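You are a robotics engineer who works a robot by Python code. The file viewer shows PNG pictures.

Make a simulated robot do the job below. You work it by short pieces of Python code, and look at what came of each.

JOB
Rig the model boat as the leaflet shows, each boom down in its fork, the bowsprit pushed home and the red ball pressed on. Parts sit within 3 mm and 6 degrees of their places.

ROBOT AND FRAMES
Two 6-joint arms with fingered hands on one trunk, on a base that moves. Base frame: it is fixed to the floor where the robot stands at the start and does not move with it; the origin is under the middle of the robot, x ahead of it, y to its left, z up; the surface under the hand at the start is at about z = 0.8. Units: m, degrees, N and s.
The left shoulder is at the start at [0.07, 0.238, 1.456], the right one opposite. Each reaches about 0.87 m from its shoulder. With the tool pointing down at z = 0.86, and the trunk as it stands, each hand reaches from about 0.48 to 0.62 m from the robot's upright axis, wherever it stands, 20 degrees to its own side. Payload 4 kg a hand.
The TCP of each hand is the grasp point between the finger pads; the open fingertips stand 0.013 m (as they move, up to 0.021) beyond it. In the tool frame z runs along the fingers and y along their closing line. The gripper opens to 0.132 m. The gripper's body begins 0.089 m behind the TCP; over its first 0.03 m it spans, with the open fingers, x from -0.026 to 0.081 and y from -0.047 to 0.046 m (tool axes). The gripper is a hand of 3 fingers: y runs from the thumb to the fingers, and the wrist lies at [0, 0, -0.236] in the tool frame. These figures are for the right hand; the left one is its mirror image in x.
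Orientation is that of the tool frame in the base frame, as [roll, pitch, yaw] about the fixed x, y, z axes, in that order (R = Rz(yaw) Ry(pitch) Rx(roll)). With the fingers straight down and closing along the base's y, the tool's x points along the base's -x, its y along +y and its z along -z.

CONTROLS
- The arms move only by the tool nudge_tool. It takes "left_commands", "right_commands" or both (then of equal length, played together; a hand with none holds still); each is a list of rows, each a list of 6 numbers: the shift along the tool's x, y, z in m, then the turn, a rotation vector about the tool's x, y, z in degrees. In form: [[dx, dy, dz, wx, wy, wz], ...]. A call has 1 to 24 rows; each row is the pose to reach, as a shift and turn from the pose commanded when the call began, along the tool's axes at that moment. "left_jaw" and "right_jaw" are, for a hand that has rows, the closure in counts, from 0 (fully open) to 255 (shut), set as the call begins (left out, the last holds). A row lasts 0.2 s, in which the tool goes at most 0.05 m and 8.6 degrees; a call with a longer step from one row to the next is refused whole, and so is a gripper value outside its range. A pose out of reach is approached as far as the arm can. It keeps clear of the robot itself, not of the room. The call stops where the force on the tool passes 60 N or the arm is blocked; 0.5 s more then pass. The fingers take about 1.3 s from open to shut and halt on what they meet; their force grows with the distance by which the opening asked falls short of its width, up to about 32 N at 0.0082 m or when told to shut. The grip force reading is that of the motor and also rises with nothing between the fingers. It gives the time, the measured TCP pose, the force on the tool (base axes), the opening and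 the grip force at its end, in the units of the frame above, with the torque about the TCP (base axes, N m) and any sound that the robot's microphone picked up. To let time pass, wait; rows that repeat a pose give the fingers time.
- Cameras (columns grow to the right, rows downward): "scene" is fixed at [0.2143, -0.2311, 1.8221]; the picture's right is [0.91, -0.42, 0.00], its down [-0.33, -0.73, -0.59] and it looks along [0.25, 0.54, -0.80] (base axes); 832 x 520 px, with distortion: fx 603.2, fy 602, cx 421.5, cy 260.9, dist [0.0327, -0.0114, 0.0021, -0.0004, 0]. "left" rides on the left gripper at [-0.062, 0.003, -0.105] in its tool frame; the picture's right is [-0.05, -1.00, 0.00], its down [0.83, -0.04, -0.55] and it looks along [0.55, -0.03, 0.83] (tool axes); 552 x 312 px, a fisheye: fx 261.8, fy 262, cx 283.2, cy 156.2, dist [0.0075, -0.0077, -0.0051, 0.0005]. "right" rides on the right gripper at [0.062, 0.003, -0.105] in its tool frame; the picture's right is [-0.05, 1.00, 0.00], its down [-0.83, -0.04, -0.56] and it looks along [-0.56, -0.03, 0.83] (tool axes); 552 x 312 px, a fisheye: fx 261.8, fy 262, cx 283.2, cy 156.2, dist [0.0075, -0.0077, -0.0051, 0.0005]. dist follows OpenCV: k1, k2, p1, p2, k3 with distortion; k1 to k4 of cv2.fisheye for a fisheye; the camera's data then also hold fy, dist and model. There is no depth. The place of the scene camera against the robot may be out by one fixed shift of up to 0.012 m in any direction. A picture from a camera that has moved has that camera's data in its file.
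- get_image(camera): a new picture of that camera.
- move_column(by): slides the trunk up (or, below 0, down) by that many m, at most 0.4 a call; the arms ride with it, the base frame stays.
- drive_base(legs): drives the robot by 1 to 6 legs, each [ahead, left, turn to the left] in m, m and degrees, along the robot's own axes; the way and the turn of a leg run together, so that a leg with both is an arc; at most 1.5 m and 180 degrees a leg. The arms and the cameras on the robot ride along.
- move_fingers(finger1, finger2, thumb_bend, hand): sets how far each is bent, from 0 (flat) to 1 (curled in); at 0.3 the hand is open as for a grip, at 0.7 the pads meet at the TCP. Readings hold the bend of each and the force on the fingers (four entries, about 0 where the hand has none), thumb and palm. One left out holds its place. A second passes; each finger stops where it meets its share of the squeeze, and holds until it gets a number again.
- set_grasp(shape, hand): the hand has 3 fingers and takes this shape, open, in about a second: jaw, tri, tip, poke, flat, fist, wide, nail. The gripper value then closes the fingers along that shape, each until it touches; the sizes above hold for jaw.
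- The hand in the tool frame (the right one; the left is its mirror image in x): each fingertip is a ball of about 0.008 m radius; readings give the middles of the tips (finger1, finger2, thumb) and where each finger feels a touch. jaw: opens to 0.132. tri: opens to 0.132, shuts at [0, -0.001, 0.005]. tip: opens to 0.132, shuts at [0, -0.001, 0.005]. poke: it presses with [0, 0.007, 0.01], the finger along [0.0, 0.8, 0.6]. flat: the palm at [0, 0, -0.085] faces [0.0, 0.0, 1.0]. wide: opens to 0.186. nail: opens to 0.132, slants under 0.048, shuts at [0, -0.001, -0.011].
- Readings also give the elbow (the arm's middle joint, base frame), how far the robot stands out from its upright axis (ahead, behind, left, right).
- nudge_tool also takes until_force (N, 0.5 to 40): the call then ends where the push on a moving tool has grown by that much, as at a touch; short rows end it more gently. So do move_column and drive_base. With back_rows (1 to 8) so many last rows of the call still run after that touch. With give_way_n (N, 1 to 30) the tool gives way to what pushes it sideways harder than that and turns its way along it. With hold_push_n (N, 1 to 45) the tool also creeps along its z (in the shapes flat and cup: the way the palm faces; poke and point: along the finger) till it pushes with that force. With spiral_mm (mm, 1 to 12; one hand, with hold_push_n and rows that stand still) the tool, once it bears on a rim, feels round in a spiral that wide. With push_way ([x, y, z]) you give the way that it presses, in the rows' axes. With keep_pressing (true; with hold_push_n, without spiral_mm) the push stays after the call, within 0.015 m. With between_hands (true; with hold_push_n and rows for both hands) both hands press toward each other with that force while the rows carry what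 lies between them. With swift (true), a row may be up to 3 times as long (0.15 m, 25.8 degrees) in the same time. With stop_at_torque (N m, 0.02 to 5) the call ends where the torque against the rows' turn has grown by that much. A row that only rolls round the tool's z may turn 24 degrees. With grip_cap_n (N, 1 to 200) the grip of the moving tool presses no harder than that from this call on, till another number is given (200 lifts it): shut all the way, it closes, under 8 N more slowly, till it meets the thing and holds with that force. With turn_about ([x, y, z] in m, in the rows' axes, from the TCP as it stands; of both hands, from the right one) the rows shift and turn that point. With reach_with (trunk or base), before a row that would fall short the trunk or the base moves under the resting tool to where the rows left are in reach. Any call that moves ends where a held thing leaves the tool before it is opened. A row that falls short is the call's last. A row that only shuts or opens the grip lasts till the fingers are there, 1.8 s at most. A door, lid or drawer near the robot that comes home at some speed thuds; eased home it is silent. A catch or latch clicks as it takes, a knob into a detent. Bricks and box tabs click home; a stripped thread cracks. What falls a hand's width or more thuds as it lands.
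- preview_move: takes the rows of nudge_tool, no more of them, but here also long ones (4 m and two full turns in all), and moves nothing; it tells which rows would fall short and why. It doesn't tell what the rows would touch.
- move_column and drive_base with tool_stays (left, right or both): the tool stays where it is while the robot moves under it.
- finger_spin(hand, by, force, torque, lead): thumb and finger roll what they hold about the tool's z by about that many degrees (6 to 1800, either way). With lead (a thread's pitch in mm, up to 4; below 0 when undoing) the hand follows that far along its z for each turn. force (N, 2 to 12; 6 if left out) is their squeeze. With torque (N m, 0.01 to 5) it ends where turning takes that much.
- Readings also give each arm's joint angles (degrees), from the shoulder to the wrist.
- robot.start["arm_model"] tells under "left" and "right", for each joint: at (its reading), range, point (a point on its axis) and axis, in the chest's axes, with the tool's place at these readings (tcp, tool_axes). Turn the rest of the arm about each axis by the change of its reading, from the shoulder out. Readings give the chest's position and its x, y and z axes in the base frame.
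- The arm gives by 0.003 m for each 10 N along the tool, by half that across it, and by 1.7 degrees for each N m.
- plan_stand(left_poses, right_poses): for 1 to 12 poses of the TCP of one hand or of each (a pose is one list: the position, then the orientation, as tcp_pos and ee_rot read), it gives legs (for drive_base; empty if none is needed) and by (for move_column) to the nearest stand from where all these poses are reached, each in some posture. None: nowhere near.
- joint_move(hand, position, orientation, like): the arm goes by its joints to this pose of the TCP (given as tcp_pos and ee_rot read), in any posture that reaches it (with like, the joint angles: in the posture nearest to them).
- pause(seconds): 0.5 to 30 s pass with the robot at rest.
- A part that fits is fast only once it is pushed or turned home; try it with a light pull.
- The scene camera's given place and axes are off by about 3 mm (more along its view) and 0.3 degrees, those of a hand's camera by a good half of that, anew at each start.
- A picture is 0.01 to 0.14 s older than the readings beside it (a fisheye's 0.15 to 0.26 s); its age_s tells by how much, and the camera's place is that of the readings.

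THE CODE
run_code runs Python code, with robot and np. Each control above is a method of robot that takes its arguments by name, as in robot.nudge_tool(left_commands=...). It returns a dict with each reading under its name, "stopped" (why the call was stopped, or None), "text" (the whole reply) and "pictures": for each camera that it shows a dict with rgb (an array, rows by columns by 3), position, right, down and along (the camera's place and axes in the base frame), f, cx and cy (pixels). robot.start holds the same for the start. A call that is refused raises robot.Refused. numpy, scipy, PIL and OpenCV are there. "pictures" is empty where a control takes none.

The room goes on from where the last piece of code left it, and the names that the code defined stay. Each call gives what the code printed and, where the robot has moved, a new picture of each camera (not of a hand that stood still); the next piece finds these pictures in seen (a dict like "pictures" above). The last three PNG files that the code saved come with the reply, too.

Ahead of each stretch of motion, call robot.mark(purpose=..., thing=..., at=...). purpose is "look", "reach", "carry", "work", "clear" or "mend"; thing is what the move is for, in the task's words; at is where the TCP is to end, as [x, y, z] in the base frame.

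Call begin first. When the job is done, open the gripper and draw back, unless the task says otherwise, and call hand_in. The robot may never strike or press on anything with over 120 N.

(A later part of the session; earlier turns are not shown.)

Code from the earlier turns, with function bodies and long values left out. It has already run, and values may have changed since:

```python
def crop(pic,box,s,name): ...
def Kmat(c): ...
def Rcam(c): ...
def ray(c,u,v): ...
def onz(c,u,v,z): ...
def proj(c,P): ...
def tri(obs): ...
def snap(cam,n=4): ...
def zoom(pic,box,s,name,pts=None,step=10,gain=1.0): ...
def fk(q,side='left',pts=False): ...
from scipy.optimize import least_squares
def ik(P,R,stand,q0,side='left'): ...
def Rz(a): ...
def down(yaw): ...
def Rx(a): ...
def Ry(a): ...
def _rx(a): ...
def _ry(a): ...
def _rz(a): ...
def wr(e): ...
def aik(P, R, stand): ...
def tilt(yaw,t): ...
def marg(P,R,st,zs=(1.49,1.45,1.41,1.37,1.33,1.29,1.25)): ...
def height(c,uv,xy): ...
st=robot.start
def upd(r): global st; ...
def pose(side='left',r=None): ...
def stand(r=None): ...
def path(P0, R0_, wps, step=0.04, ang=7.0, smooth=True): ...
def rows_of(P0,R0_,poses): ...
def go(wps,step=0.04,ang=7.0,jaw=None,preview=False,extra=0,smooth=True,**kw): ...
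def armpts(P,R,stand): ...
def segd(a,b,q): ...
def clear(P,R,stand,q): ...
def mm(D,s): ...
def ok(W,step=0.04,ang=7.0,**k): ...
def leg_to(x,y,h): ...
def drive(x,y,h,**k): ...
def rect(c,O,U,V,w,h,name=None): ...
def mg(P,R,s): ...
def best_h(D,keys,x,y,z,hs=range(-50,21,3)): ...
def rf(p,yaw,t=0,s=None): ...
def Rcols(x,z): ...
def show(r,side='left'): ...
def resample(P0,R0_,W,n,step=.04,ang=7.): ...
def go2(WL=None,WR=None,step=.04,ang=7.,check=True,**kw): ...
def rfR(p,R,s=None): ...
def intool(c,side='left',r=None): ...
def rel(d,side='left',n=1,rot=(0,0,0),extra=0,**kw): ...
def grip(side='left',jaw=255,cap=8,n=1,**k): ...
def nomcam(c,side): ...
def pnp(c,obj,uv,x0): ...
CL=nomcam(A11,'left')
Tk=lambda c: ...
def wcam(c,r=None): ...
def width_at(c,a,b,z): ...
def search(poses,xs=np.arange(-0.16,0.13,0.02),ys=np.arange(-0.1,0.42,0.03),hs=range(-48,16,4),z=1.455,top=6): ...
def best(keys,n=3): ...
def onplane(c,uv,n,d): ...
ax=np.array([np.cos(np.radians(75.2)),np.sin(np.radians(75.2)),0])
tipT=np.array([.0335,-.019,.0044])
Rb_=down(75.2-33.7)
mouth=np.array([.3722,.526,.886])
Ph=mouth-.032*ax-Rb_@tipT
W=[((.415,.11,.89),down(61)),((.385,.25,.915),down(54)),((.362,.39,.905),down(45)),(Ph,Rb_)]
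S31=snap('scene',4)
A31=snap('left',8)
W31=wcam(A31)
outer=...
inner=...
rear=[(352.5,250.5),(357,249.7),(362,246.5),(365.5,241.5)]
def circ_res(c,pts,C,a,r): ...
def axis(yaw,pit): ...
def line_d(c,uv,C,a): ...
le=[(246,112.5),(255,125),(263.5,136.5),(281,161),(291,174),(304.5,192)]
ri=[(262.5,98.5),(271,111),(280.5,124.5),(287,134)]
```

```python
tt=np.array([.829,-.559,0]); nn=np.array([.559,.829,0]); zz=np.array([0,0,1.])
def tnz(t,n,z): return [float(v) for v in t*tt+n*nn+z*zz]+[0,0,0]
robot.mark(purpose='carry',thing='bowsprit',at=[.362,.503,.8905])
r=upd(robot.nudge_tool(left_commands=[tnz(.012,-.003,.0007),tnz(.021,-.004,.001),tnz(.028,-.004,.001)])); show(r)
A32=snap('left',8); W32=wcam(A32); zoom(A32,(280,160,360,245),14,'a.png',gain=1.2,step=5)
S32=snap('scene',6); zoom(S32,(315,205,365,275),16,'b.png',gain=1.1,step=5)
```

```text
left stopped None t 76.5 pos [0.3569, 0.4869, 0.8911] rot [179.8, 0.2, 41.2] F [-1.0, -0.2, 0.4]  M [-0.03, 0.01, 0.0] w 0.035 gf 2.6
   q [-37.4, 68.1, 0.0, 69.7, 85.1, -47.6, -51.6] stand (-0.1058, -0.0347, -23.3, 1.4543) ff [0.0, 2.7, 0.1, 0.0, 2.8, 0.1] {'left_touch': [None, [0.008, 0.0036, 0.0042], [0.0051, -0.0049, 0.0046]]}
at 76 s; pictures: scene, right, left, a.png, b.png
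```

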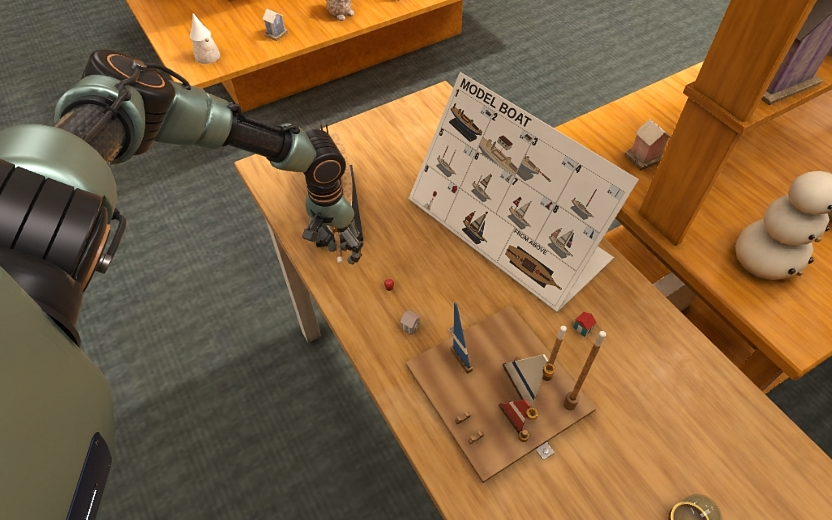

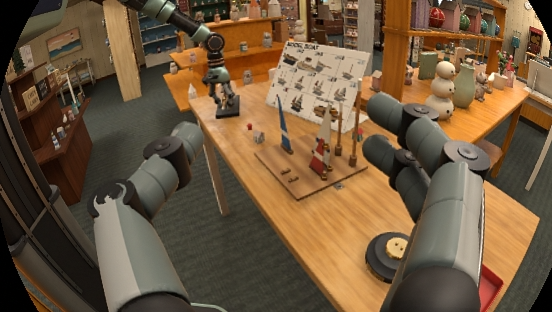

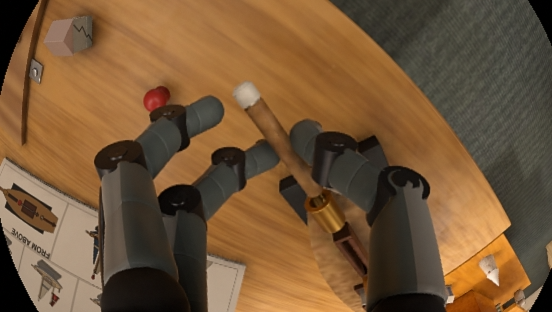

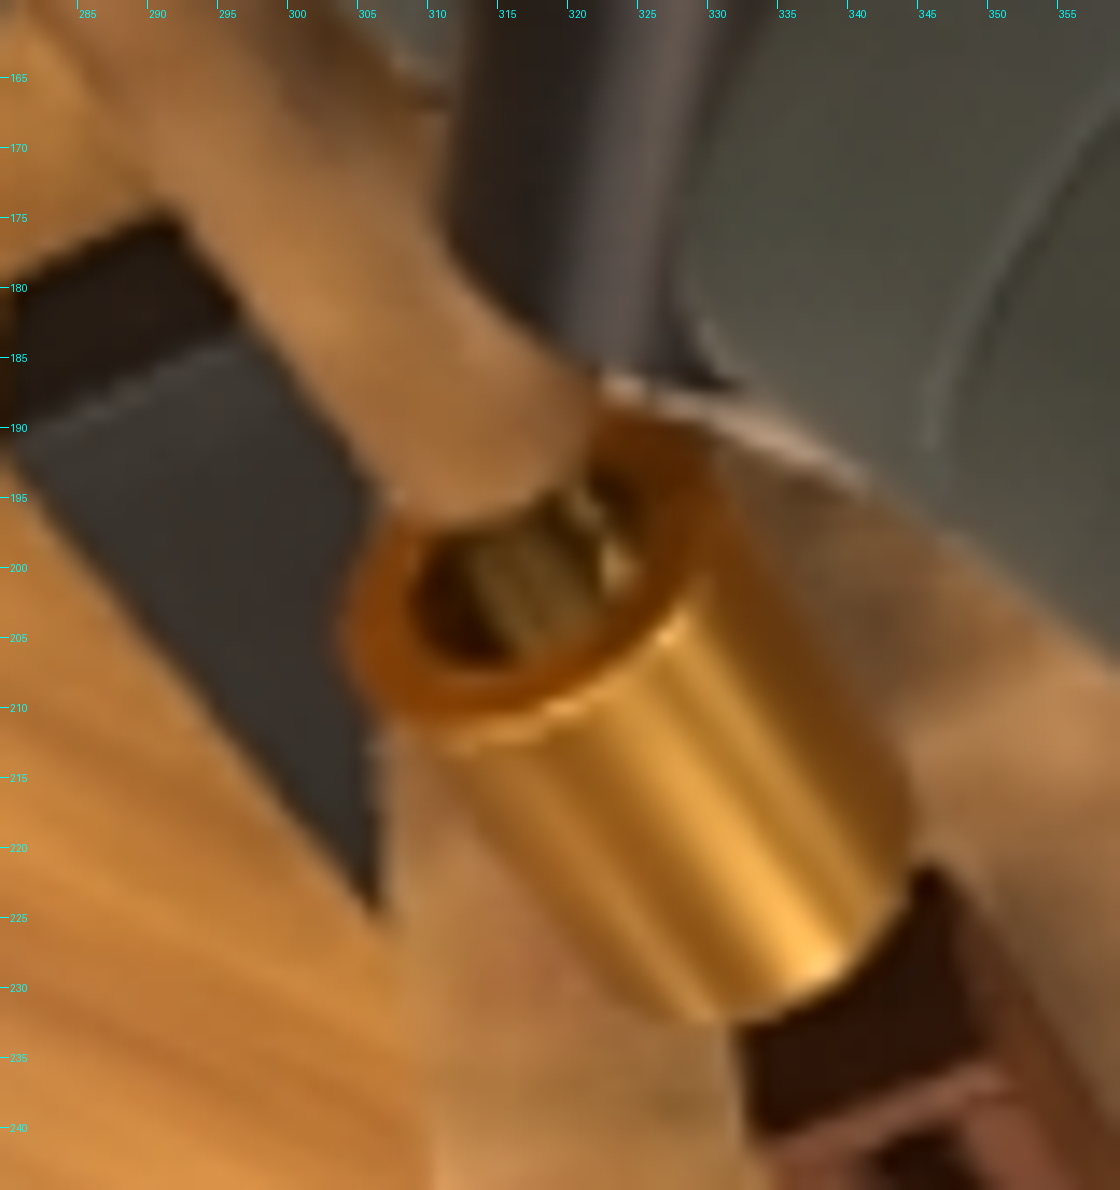

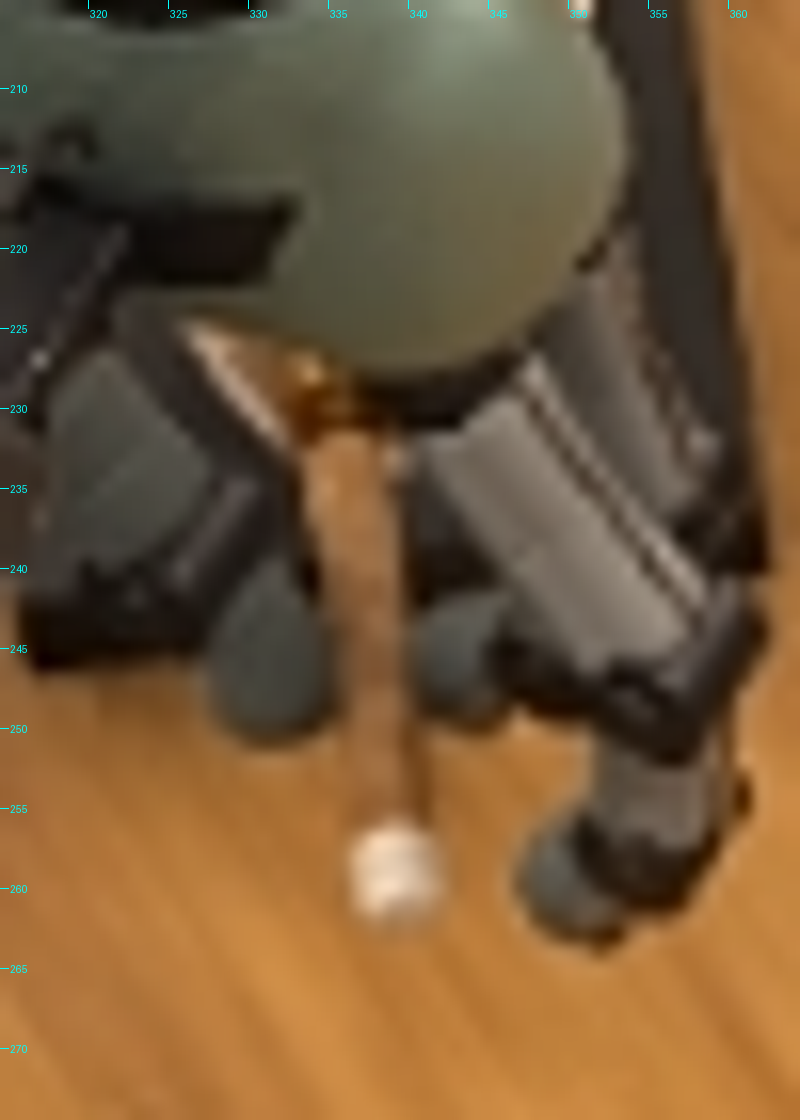

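```python
outer2=[(303.5,204.5),(305,208.5),(309,211),(314,211.3),(320,209),(326,204.3),(329.7,198.5),(330.3,194),(329,190.7),(306,198.5)]
inner2=[(308.6,203),(310.3,206),(314,207.2),(319,206),(323,202.5),(325.3,198),(325,195),(310,199.5)]
for z in(0,.004,.008):
    f=lambda x:1000*np.r_[circ_res(CL,outer2,np.array([x[0],x[1],z]),axis(-34,0),x[2]),circ_res(CL,inner2,np.array([x[0],x[1],z]),axis(-34,0),x[3])]
    s=least_squares(f,[.04,-.02,.0085,.0055],x_scale=.001); print(z,s.x,np.std(s.fun).round(3),'n',(s.x[:2]@[.555,.832]).round(4),'t',(s.x[:2]@[.832,-.555]).round(4))
print(tri([(W31,343.7,222),(W32,317,200.3)]),tri([(W31,298.3,206.3),(W32,279.5,191)]))
print([onz(CL,*uv,.004)[:2]@[.555,.832] for uv in((317,200.3),(335,224),(313.3,191))])
zoom(A32,(320,215,380,300),12,'a.png',gain=1.5,step=5)
```

```text
0 [ 0.0351 -0.0198  0.008   0.0051] 0.165 n 0.003 t 0.0402
0.004 [ 0.0388 -0.0207  0.0083  0.0053] 0.172 n 0.0043 t 0.0438
0.008 [ 0.0426 -0.0216  0.0086  0.0055] 0.178 n 0.0056 t 0.0474
(array([0.373 , 0.5294, 0.8854]), [array([-0.5,  0.6]), array([ 0.6, -0.7])]) (array([0.4323, 0.5545, 0.8088]), [array([-0.1,  0.1]), array([ 0.1, -0.2])])
[np.float64(0.004520598749249802), np.float64(0.0037698156399333417), np.float64(0.0031799283400274292)]
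at 76 s; pictures: a.png
```

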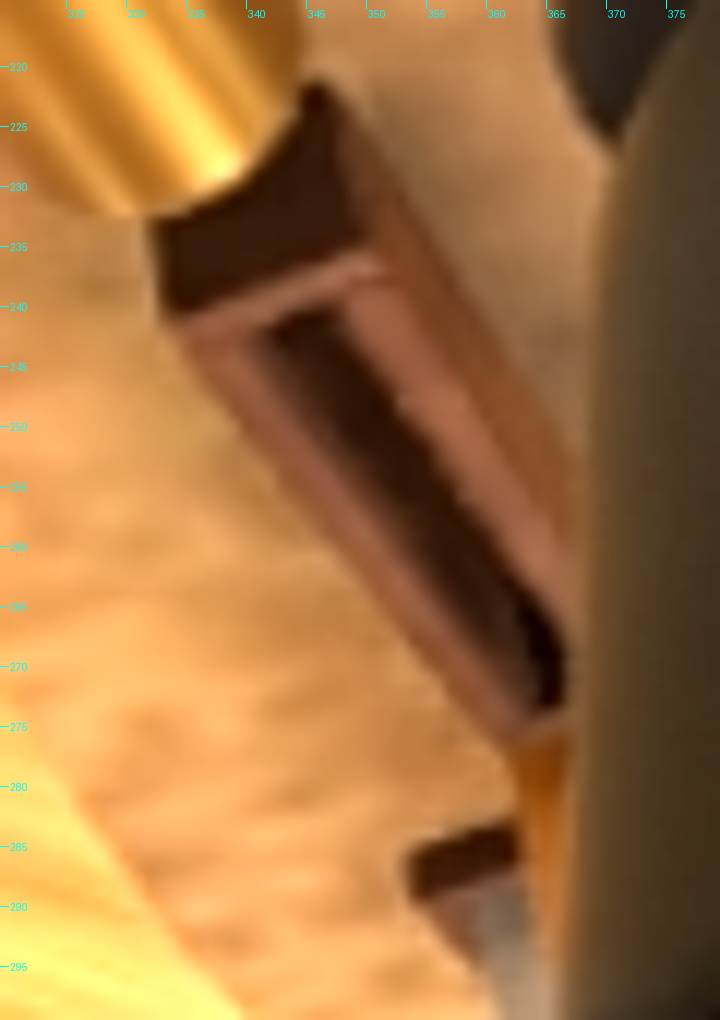

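```python
robot.mark(purpose='work',thing='bowsprit',at=[.365,.515,.8905])
rows=[tnz(.003,.0014,.0007)]+[tnz(.003+.003*i,.0014,.0007) for i in range(1,10)]
r=upd(robot.nudge_tool(left_commands=rows,until_force=2.5)); show(r)
A33=snap('left',6); W33=wcam(A33); zoom(A33,(220,70,360,245),7,'a.png',gain=1.2,step=5)
S33=snap('scene',6); zoom(S33,(305,205,370,275),14,'b.png',gain=1.1,step=5)
```

```text
left stopped stopped in row 6 (left hand): the held thing left the tool; the commanded pose is now the measured one t 78.0 pos [0.3616, 0.4962, 0.8891] rot [179.9, 0.2, 41.2] F [-0.1, -0.2, 0.2]  M [-0.01, -0.01, 0.01] w 0.0328 gf 0.1
   q [-34.5, 66.8, 0.0, 66.3, 85.0, -49.4, -54.9] stand (-0.1058, -0.0347, -23.3, 1.4543) ff [0.0, 0.1, 0.0, 0.1, 0.0, 0.0] {}
at 78 s; pictures: scene, left, a.png, b.png
```

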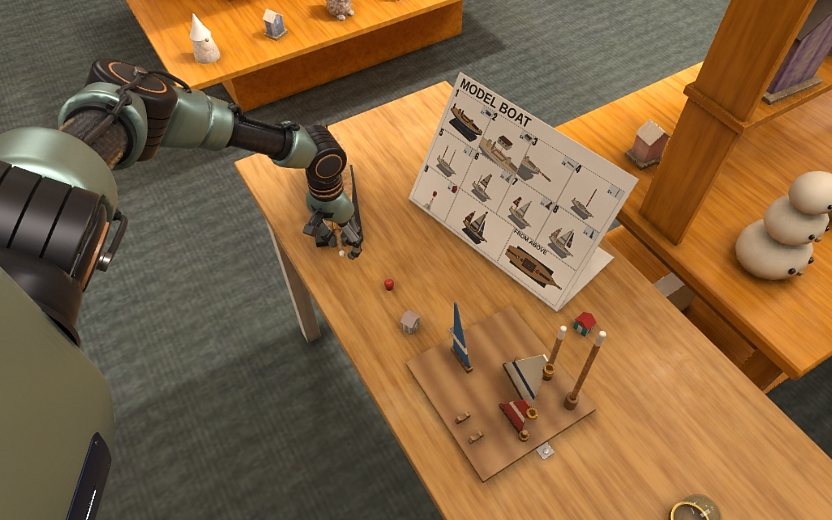

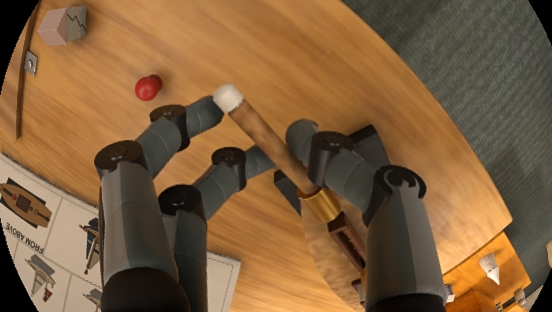

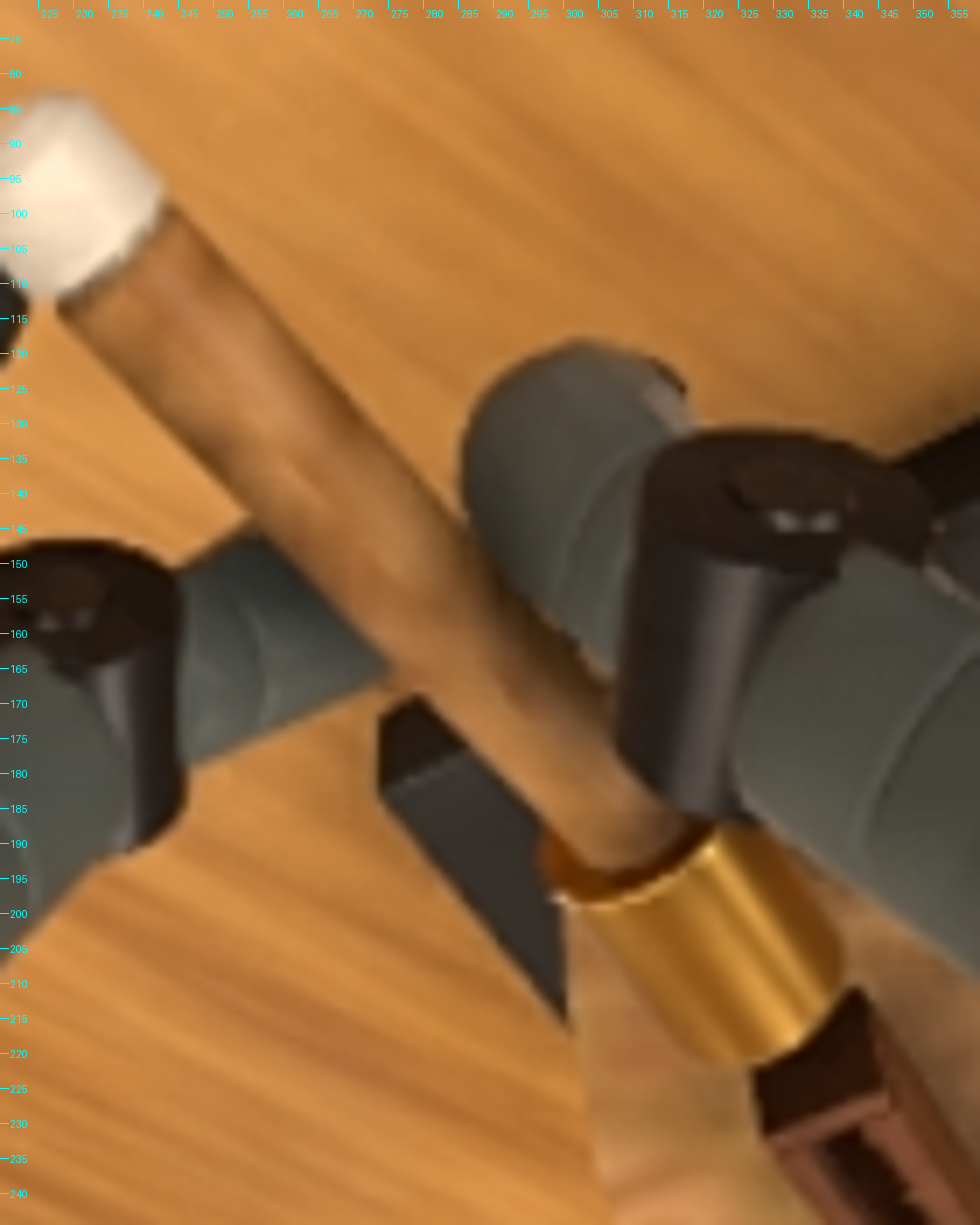

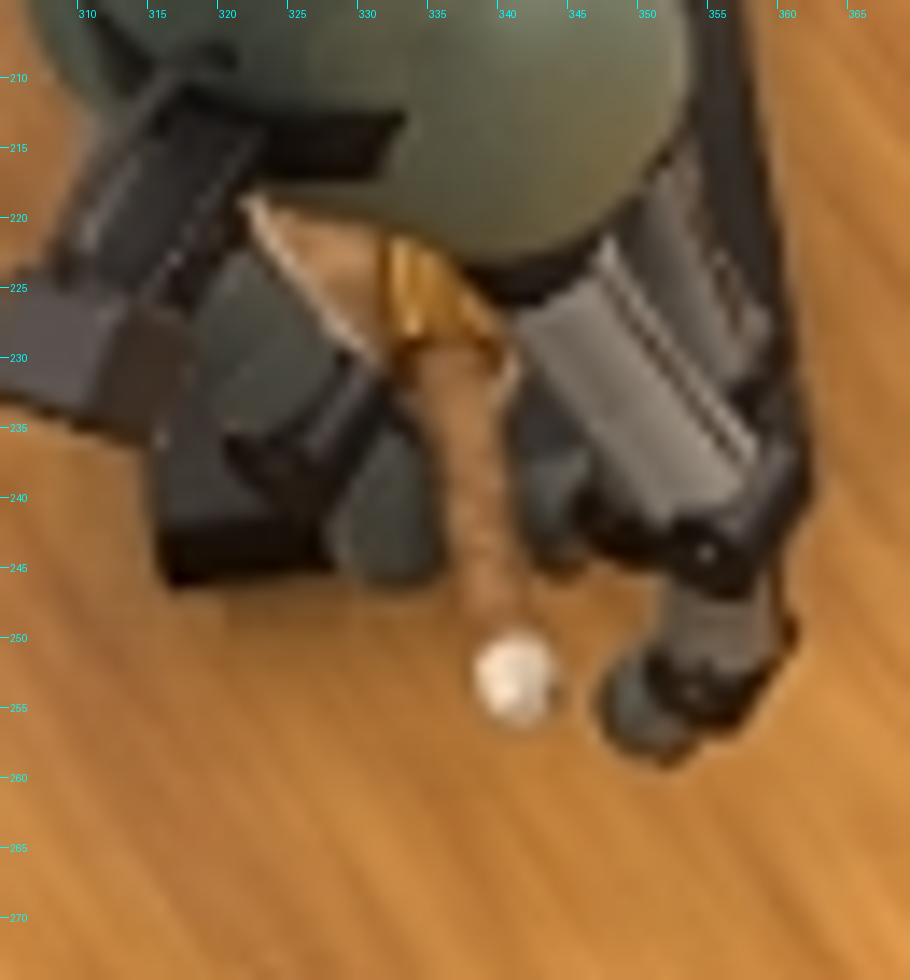

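```python
print(st['left_fingertips'],st['left_bend'])
A33=snap('left',8); zoom(A33,(280,160,350,230),16,'a.png',gain=1.3,step=5); zoom(A33,(200,70,300,180),10,'b.png',gain=1.2,step=5)
```

```text
[[-0.0119, 0.0382, 0.0046], [0.0119, 0.0091, 0.0051], [0.0008, -0.0084, 0.0045]] [0.52, 0.69, 0.7]
at 78 s; pictures: a.png, b.png
```

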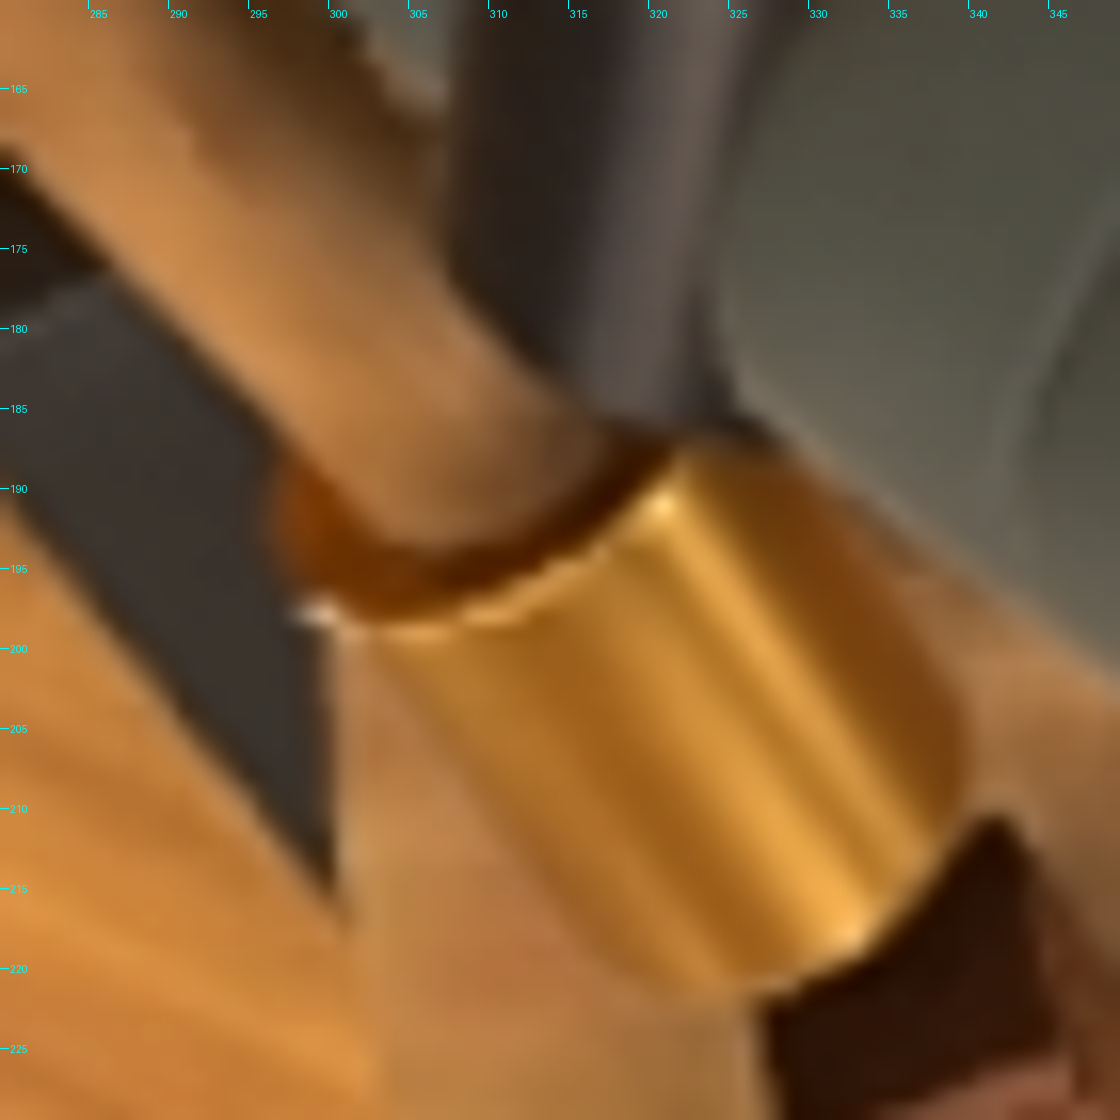

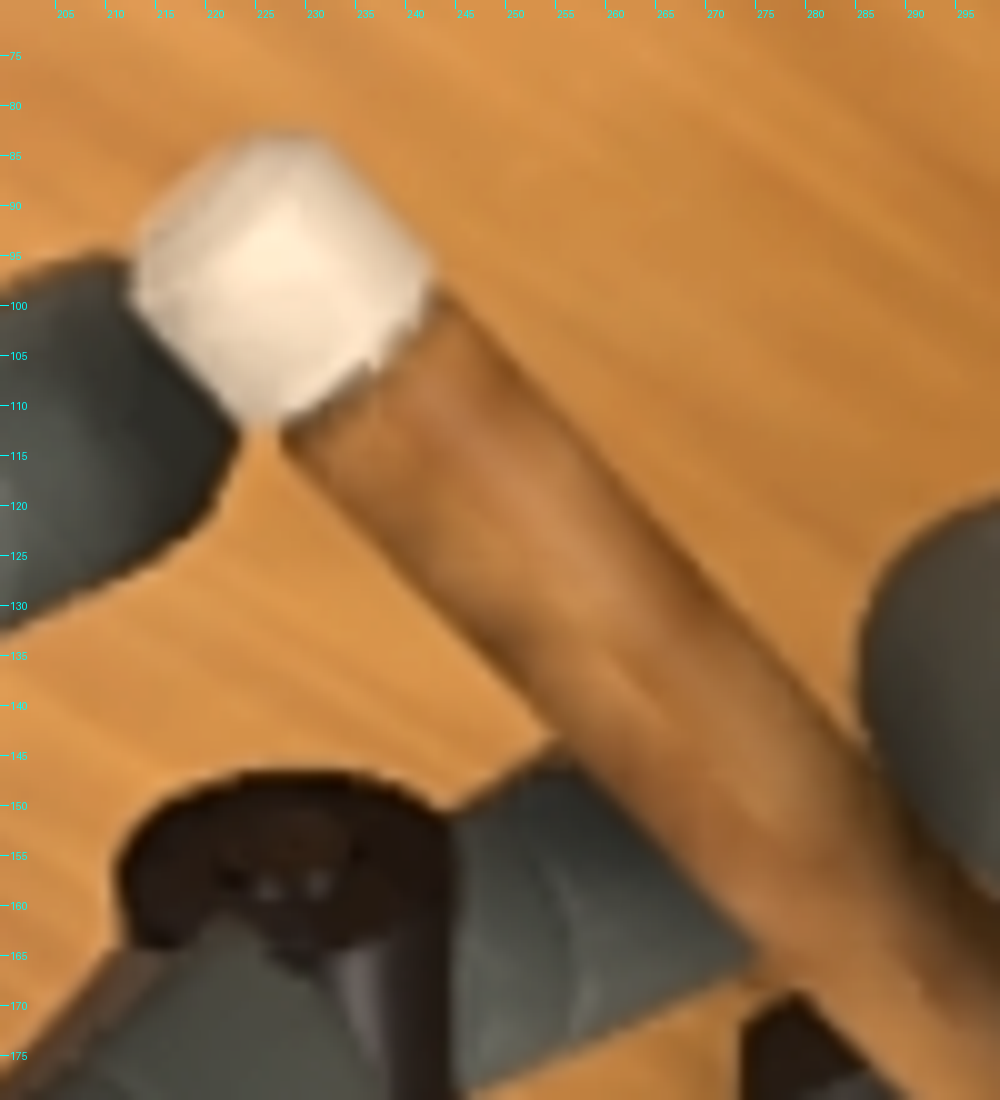

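```python
outer3=[(296.3,191.5),(297.7,195.7),(302,198.3),(307,198.3),(313,195.7),(319,191.3),(322,187.5)]
inner3=[(303.3,193),(307,194),(311,193),(315,190.3),(317.3,187.3)]
for z in(0,.004,.008):
    f=lambda x:1000*np.r_[circ_res(CL,outer3,np.array([x[0],x[1],z]),axis(-34,0),.0083*(z+.104)/.108),circ_res(CL,inner3,np.array([x[0],x[1],z]),axis(-34,0),.0053*(z+.104)/.108)]
    s=least_squares(f,[.03,-.015],x_scale=.001); print(z,s.x,np.std(s.fun).round(3),'n',(s.x[:2]@[.555,.832]).round(4),'t',(s.x[:2]@[.832,-.555]).round(4))
le=[(228.5,115),(240,127.3),(255,143),(275,164.7),(287,176.7),(298,188)]; ri=[(245,99.7),(255,110.7),(270,127.7),(284,143.3)]
def rodfit(le,ri,r_=.00485,x0=(0.001,-0.003,-40,10)):
    f=lambda x:1000*np.array([abs(line_d(CL,uv,np.array([.0055,x[0],x[1]]),axis(x[2],x[3])))-r_ for uv in le+ri])
    s=least_squares(f,x0,x_scale=[.001,.001,1,1]); return s.x,np.std(s.fun)
print(rodfit(le,ri))
for pit in(5,8,11,14,17):
    f=lambda x:1000*np.array([abs(line_d(CL,uv,np.array([.0055,x[0],x[1]]),axis(x[2],pit)))-.00485 for uv in le+ri])
    s=least_squares(f,[0.001,-.003,-38],x_scale=[.001,.001,1]); a=axis(s.x[2],pit); C=np.array([.0055,s.x[0],s.x[1]])
    g=lambda x:1000*np.array(circ_res(CL,[(229,112),(233,109),(237,105.5),(241,101)],C+x[0]*a,a,.0053))
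    s2=least_squares(g,[-.028],x_scale=[.001]); w_=C+s2.x[0]*a; e_=w_+.0597*a
    bd=[np.linalg.norm(np.cross(np.array(b)-C,a)).round(4) for b in st['left_fingertips']]
    print(pit,s.x,np.std(s.fun).round(3),'capbase',w_,'end',e_,'n',(e_[:2]@[.555,.832]).round(4),'t',(e_[:2]@[.832,-.555]).round(4),bd)
# same measure on the square grip, for the cap-to-end length
a=axis(-34.16,0);C=np.array([.0055,-.0003,.004]); s2=least_squares(lambda x:1000*np.array(circ_res(CL,[(245,108),(250,105.7),(255,102),(259,97.5)],C+x[0]*a,a,.0053)),[-.028],x_scale=[.001]); print(s2.x,.0326-s2.x)
```

```text
0 [ 0.0259 -0.0148] 0.101 n 0.0021 t 0.0297
0.004 [ 0.0292 -0.0155] 0.105 n 0.0033 t 0.0329
0.008 [ 0.0326 -0.0162] 0.108 n 0.0046 t 0.0361
(array([  0.0018,  -0.0017, -40.999 ,  -1.363 ]), np.float64(0.06197609996779695))
5 [  0.0028  -0.0001 -38.1751] 0.09 capbase [-0.0173  0.0207 -0.0027] end [ 0.0294 -0.016   0.0025] n 0.003 t 0.0334 [np.float64(0.0188), np.float64(0.0103), np.float64(0.0125)]
8 [  0.0032   0.0005 -36.8247] 0.116 capbase [-0.0175  0.0204 -0.0035] end [ 0.0299 -0.015   0.0048] n 0.0041 t 0.0332 [np.float64(0.0197), np.float64(0.0096), np.float64(0.0126)]
11 [  0.0036   0.0012 -35.4501] 0.147 capbase [-0.0176  0.0201 -0.0043] end [ 0.0301 -0.0139  0.0071] n 0.0051 t 0.0328 [np.float64(0.0206), np.float64(0.0089), np.float64(0.0128)]
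14 [  0.004    0.0018 -34.042 ] 0.182 capbase [-0.0178  0.0197 -0.0052] end [ 0.0302 -0.0127  0.0092] n 0.0062 t 0.0321 [np.float64(0.0215), np.float64(0.0082), np.float64(0.013)]
17 [  0.0044   0.0024 -32.5898] 0.221 capbase [-0.018   0.0194 -0.0061] end [ 0.0301 -0.0113  0.0113] n 0.0072 t 0.0313 [np.float64(0.0224), np.float64(0.0076), np.float64(0.0133)]
[-0.0287] [0.0613]
at 78 s; pictures: none, as the robot has not moved
```

```python
def rodV(le,ri,cap,tips,mouth_uvfit,D=.0125):
    def f(x):
        a=axis(x[2],x[3]); C=np.array([.0055,x[0],x[1]])
        res=[1000*(abs(line_d(CL,uv,C,a))-x[4])/.15 for uv in le+ri]
        res+=[1000*(np.linalg.norm(np.cross(np.array(b)-C,a))-D)/.7 for b in tips]
        o=CL['position']; M=o+(mouth_uvfit-o)*(x[5]-o[2])/(mouth_uvfit[2]-o[2])
        res+=list(1000*np.cross(M-C,a)/.5); res+=[1000*(x[5]-mouth_uvfit[2])/1.5,1000*(x[4]-.00487)/.15]
        return np.array(res)
    s=least_squares(f,[.001,-.003,-38,10,.0048,.004],x_scale=[.001,.001,1,1,.001,.001]); x=s.x
    a=axis(x[2],x[3]); C=np.array([.0055,x[0],x[1]])
    s2=least_squares(lambda y:1000*np.array(circ_res(CL,cap,C+y[0]*a,a,.0053)),[-.028],x_scale=[.001]); e_=C+(s2.x[0]+.0613)*a
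    o=CL['position']; M=o+(mouth_uvfit-o)*(x[5]-o[2])/(mouth_uvfit[2]-o[2])
    print('fit',x,'res',np.round(s.fun,1)); print('C n',(C[:2]@nn[:2]).round(4),'M',M,'M n',(M[:2]@nn[:2]).round(4),'depth in',((e_-M)@a).round(4)); return C,a,M
C,a,M=rodV(le,ri,[(229,112),(233,109),(237,105.5),(241,101)],st['left_fingertips'][1:],np.array([.0292,-.0155,.004]))
```

```text
fit [  0.0019  -0.0019 -37.421    6.7774   0.0048   0.0018] res [-0.7 -0.4 -0.5  1.2  0.2  0.  -1.1 -0.4 -0.   0.9 -1.   0.1  0.4  0.6  0.4 -1.5 -0.8]
C n 0.0046 M [ 0.0273 -0.0151  0.0018] M n 0.0028 depth in 0.0031
at 78 s; pictures: none, as the robot has not moved
```

```python
robot.mark(purpose='mend',thing='bowsprit',at=[.3625,.504,.885])
rows=[tnz(.001,-.0005,.001),tnz(.0025,-.001,.0023),tnz(.004,-.0015,.0036),tnz(.006,-.0018,.0045),tnz(.008,-.0018,.0045)]
r=upd(robot.nudge_tool(left_commands=rows,until_force=2.5)); show(r)
A34=snap('left',6); zoom(A34,(200,60,350,230),7,'a.png',gain=1.2,step=5)
S34=snap('scene',6); zoom(S34,(305,205,370,275),14,'b.png',gain=1.1,step=5)
```

```text
left stopped None t 79.5 pos [0.3624, 0.5056, 0.8853] rot [179.9, 0.2, 41.2] F [0.6, 0.5, -0.5]  M [0.01, 0.03, 0.05] w 0.0328 gf 0.2
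   q [-32.2, 65.4, 0.0, 63.3, 84.8, -50.5, -57.8] stand (-0.1058, -0.0347, -23.3, 1.4543) ff [0.1, 0.0, 0.0, 0.1, 0.0, 0.1] {}
at 79 s; pictures: scene, right, left, a.png, b.png
```

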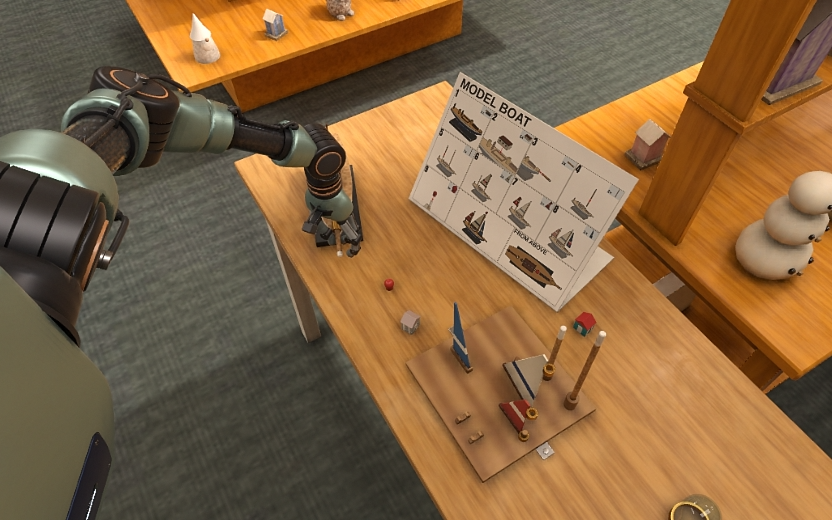

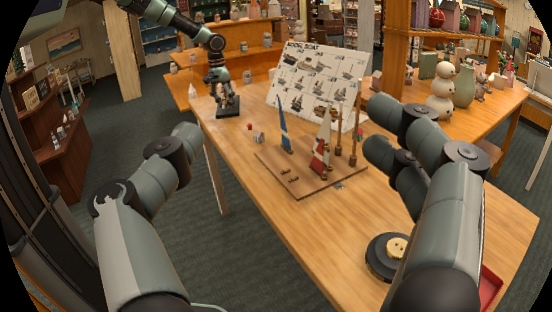

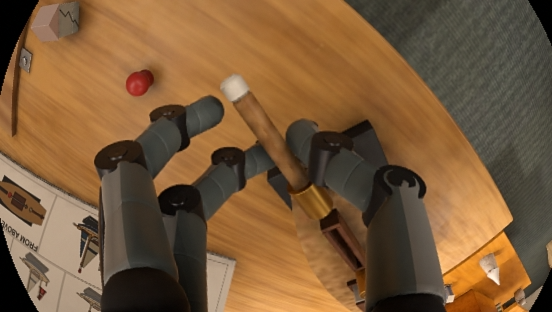

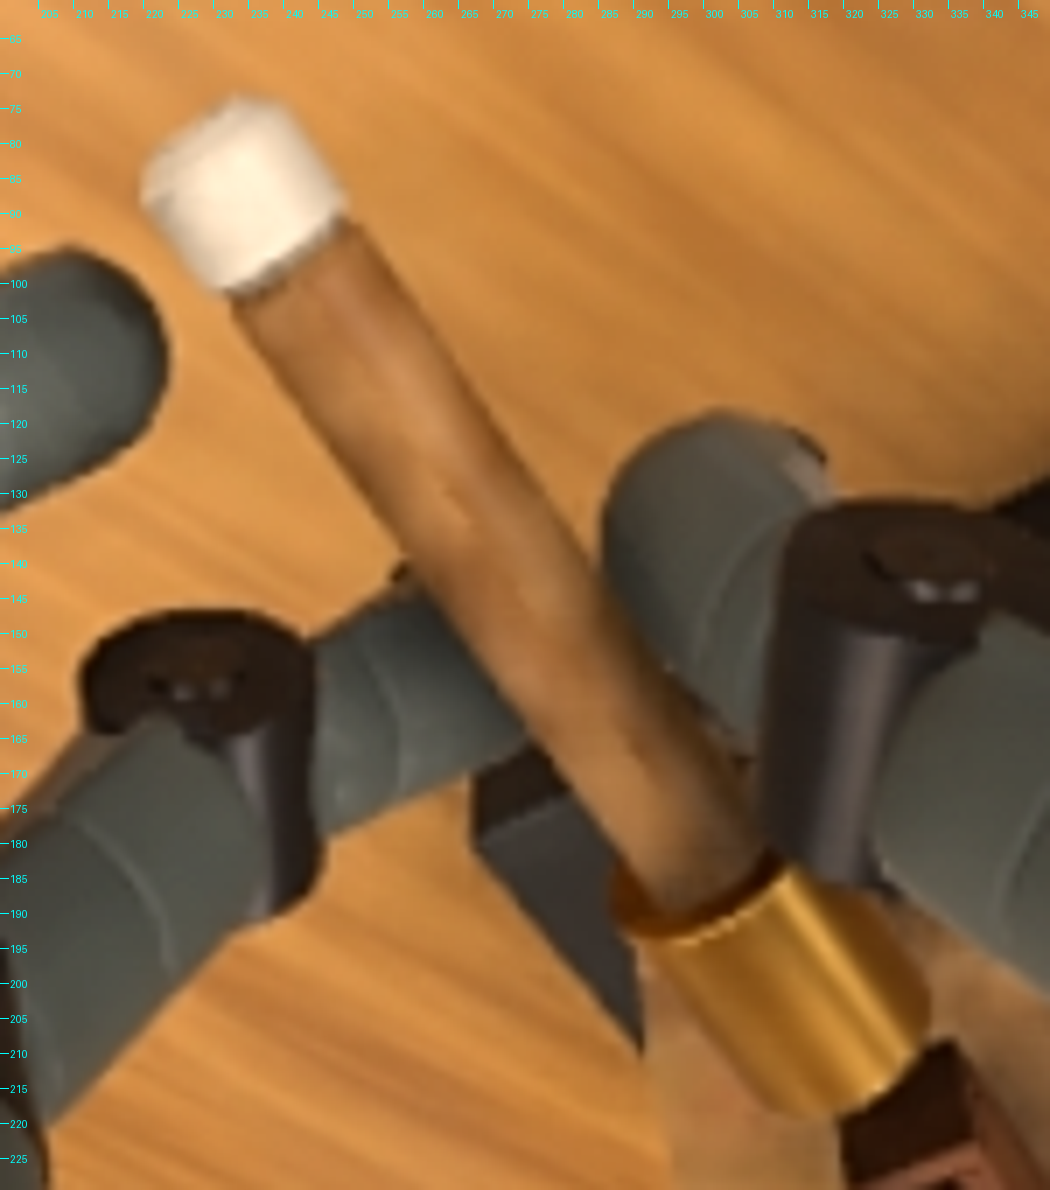

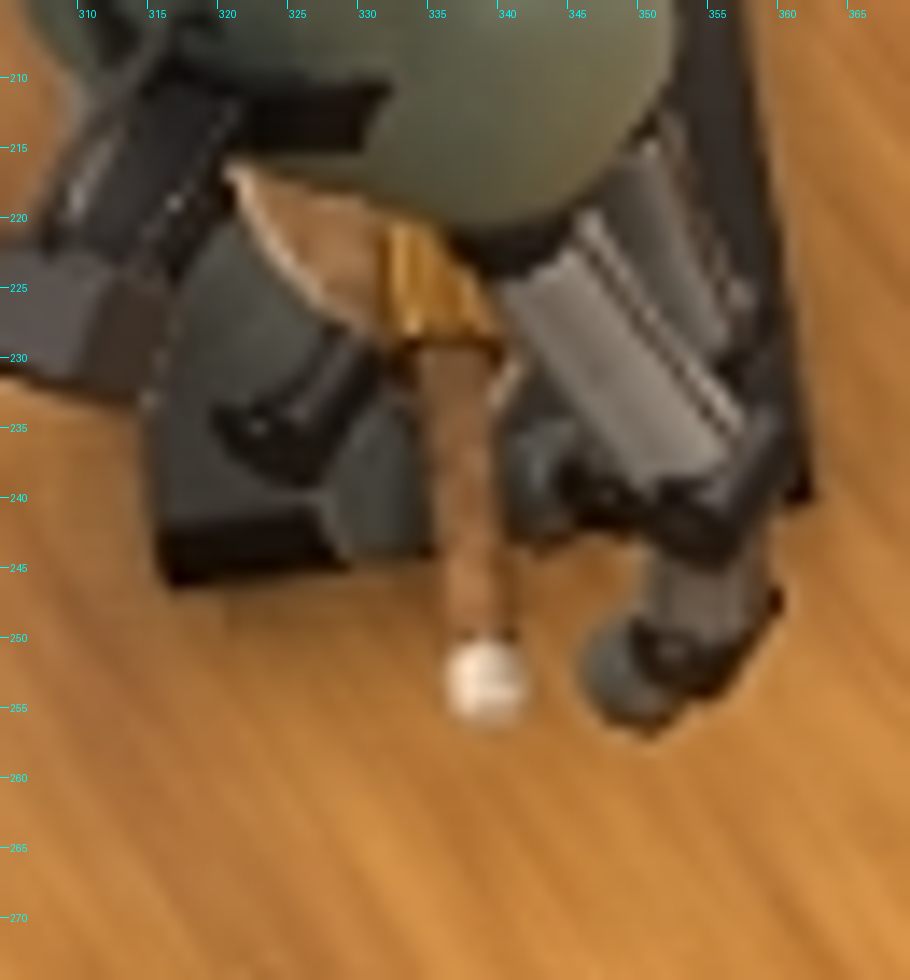

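```python
outer4=[(286.7,186),(288,190.5),(292,193.3),(297,193.5),(303,191),(309,186.3),(312,182.5)]
for z in(-.004,-.002,0,.002):
    s=least_squares(lambda x:1000*np.array(circ_res(CL,outer4,np.array([x[0],x[1],z]),axis(-34,0),.0083*(z+.104)/.1035)),[.02,-.01],x_scale=.001); print(z,s.x,np.std(s.fun).round(3),'n',(s.x[:2]@nn[:2]).round(4),'t',(s.x[:2]@tt[:2]).round(4))
    if z==-.002: Mf=np.r_[s.x,z]
le=[(233.5,104.5),(245,120.5),(258,138.5),(274,161.5),(282,172.5),(288,181)]; ri=[(251,92.5),(262,108),(273,125),(284,141.5)]
C,a,M=rodV(le,ri,[(233,101.5),(238,98.7),(243,95),(248,90.5)],st['left_fingertips'][1:],Mf)
print(rodfit(le,ri,x0=(0.001,-.002,-34,0)))
```

```text
-0.004 [ 0.0191 -0.009 ] 0.184 n 0.0032 t 0.0209
-0.002 [ 0.0207 -0.0093] 0.188 n 0.0039 t 0.0224
0 [ 0.0224 -0.0095] 0.192 n 0.0046 t 0.0238
0.002 [ 0.024  -0.0098] 0.196 n 0.0053 t 0.0253
fit [ 0.0008 -0.0205 -5.2224 52.246   0.0035 -0.0064] res [  0.7   0.7   0.6  -0.2  -5.   -6.1   0.7   0.5   0.2  -1.1   2.5  11.7 -13.5  -1.3  10.3  -3.   -9. ]
C n 0.0037 M [ 0.0172 -0.0087 -0.0064] M n 0.0024 depth in -0.0544
(array([  0.0042,   0.0054, -34.2631,  -4.1167]), np.float64(0.06763113651088706))
at 79 s; pictures: none, as the robot has not moved
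```

```python
def rodV(le,ri,cap,tips,Mf,D=.0125,x0=(.002,-.002,-34,1,.0047,-.002)):
    def f(x):
        a=axis(x[2],x[3]); C=np.array([.0055,x[0],x[1]])
        res=[1000*(line_d(CL,uv,C,a)-sg*x[4])/.2 for sg,e in((SG,le),(-SG,ri)) for uv in e]
        res+=[1000*(np.linalg.norm(np.cross(np.array(b)-C,a))-D)/.7 for b in tips]
        o=CL['position']; M=o+(Mf-o)*(x[5]-o[2])/(Mf[2]-o[2])
        res+=list(1000*np.cross(M-C,a)/.5); res+=[1000*(x[5]-Mf[2])/1.5,1000*(x[4]-.00487)/.3]
        return np.array(res)
    s=least_squares(f,x0,x_scale=[.001,.001,1,1,.001,.001]); x=s.x
    a=axis(x[2],x[3]); C=np.array([.0055,x[0],x[1]])
    s2=least_squares(lambda y:1000*np.array(circ_res(CL,cap,C+y[0]*a,a,.0053)),[-.03],x_scale=[.001]); e_=C+(s2.x[0]+.0613)*a
    o=CL['position']; M=o+(Mf-o)*(x[5]-o[2])/(Mf[2]-o[2])
    print('fit',x,'res',np.round(s.fun,1)); print('C n',(C[:2]@nn[:2]).round(4),'M',M,'M n',(M[:2]@nn[:2]).round(4),'cap',s2.x,'depth in',((e_-M)@a).round(4)); return C,a,M
SG=np.sign(line_d(CL,le[0],np.array([.0055,.002,-.002]),axis(-34,0)))
C,a,M=rodV(le,ri,[(233,101.5),(238,98.7),(243,95),(248,90.5)],st['left_fingertips'][1:],Mf)
for z in(-.004,-.002,0,.002): print(z,onz(CL,241,96.3,z-.005),onz(CL,303,191,z-.008))
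zoom(A34,(265,150,340,225),15,'a.png',gain=1.5,step=5)
```

```text
fit [  0.0013  -0.0019 -34.0784  -3.3651   0.0046  -0.0027] res [-0.1  0.2  0.6 -0.2 -0.1 -0.3 -0.5  0.5 -0.2 -0.3 -0.3 -0.1  0.3  0.3  0.8 -0.5 -1. ]
C n 0.0041 M [ 0.0202 -0.0092 -0.0027] M n 0.0037 cap [-0.0324] depth in 0.0109
-0.004 [-0.0253  0.0183 -0.009 ] [ 0.0187 -0.0097 -0.012 ]
-0.002 [-0.0245  0.0186 -0.007 ] [ 0.0204 -0.01   -0.01  ]
0 [-0.0238  0.0189 -0.005 ] [ 0.0222 -0.0103 -0.008 ]
0.002 [-0.023   0.0192 -0.003 ] [ 0.0239 -0.0106 -0.006 ]
at 79 s; pictures: a.png
```

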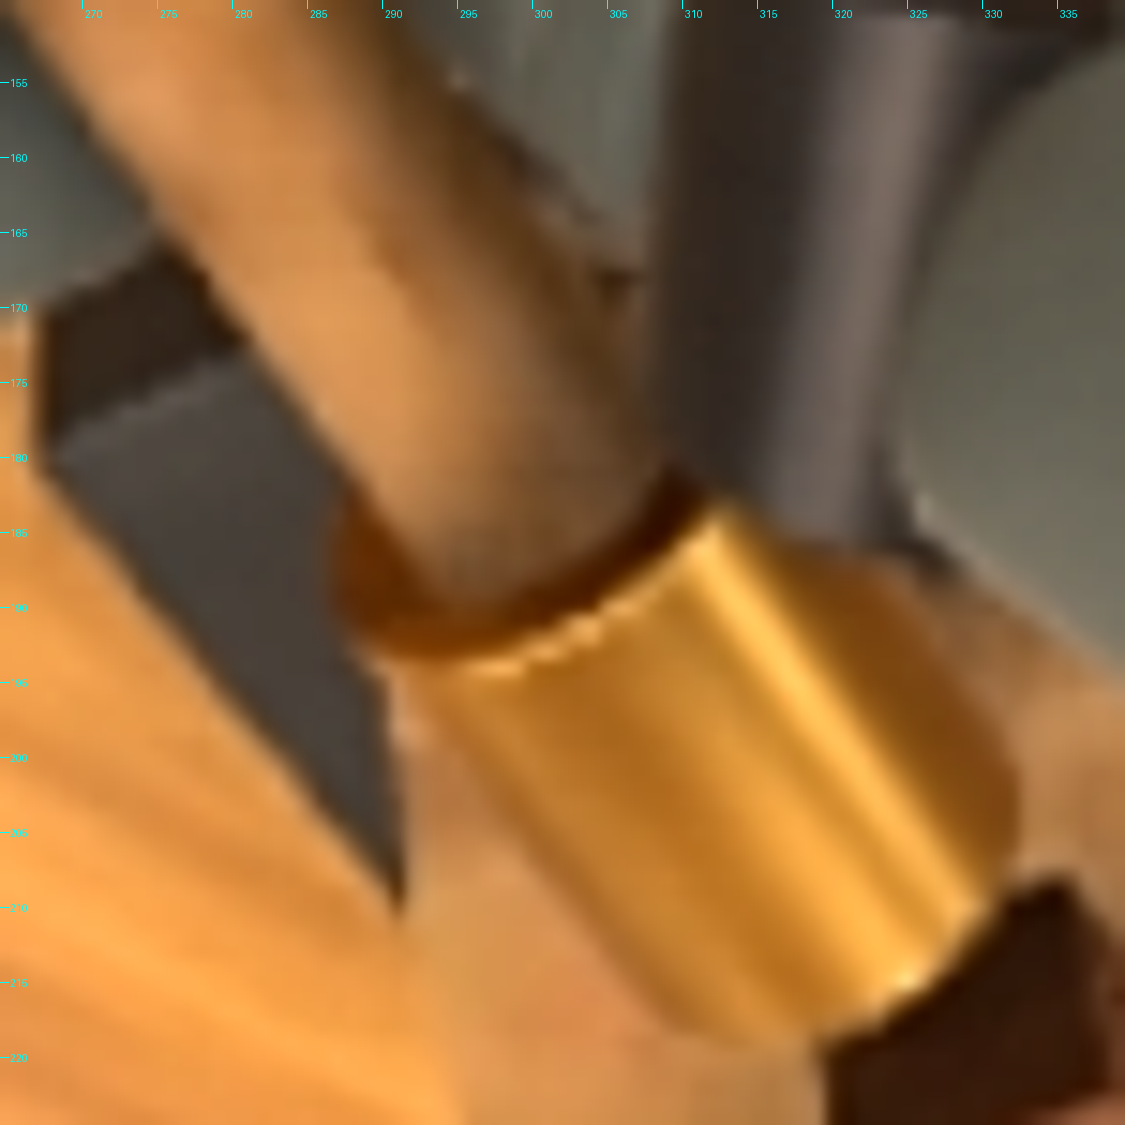

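```python
robot.mark(purpose='mend',thing='bowsprit',at=[.355,.477,.889])
r=upd(robot.move_fingers(finger2=0.63,thumb_bend=0.645,hand='left')); show(r); print(r['left_fingertips'],r['left_bend'])
A35=snap('left',6); zoom(A35,(200,60,350,230),7,'a.png',gain=1.2,step=5)
S35=snap('scene',6); zoom(S35,(305,205,370,275),14,'b.png',gain=1.1,step=5)
```

```text
left stopped None t 80.5 pos [0.3621, 0.5055, 0.8853] rot [179.9, 0.2, 41.2] F [-0.3, -0.5, 0.8] [0.16, 0.06, 0.01] M [-0.01, 0.03, -0.01] w 0.0421 gf 0.1
   q [-32.3, 65.4, 0.0, 63.3, 84.7, -50.4, -57.7] stand (-0.1058, -0.0347, -23.3, 1.4543) ff [0.0, 0.1, 0.1, 0.0, 0.0, 0.0] {}
[[-0.0119, 0.0382, 0.0046], [0.0114, 0.0187, 0.0053], [0.0006, -0.0184, 0.0044]] [0.52, 0.63, 0.64]
at 81 s; pictures: scene, right, left, a.png, b.png
```

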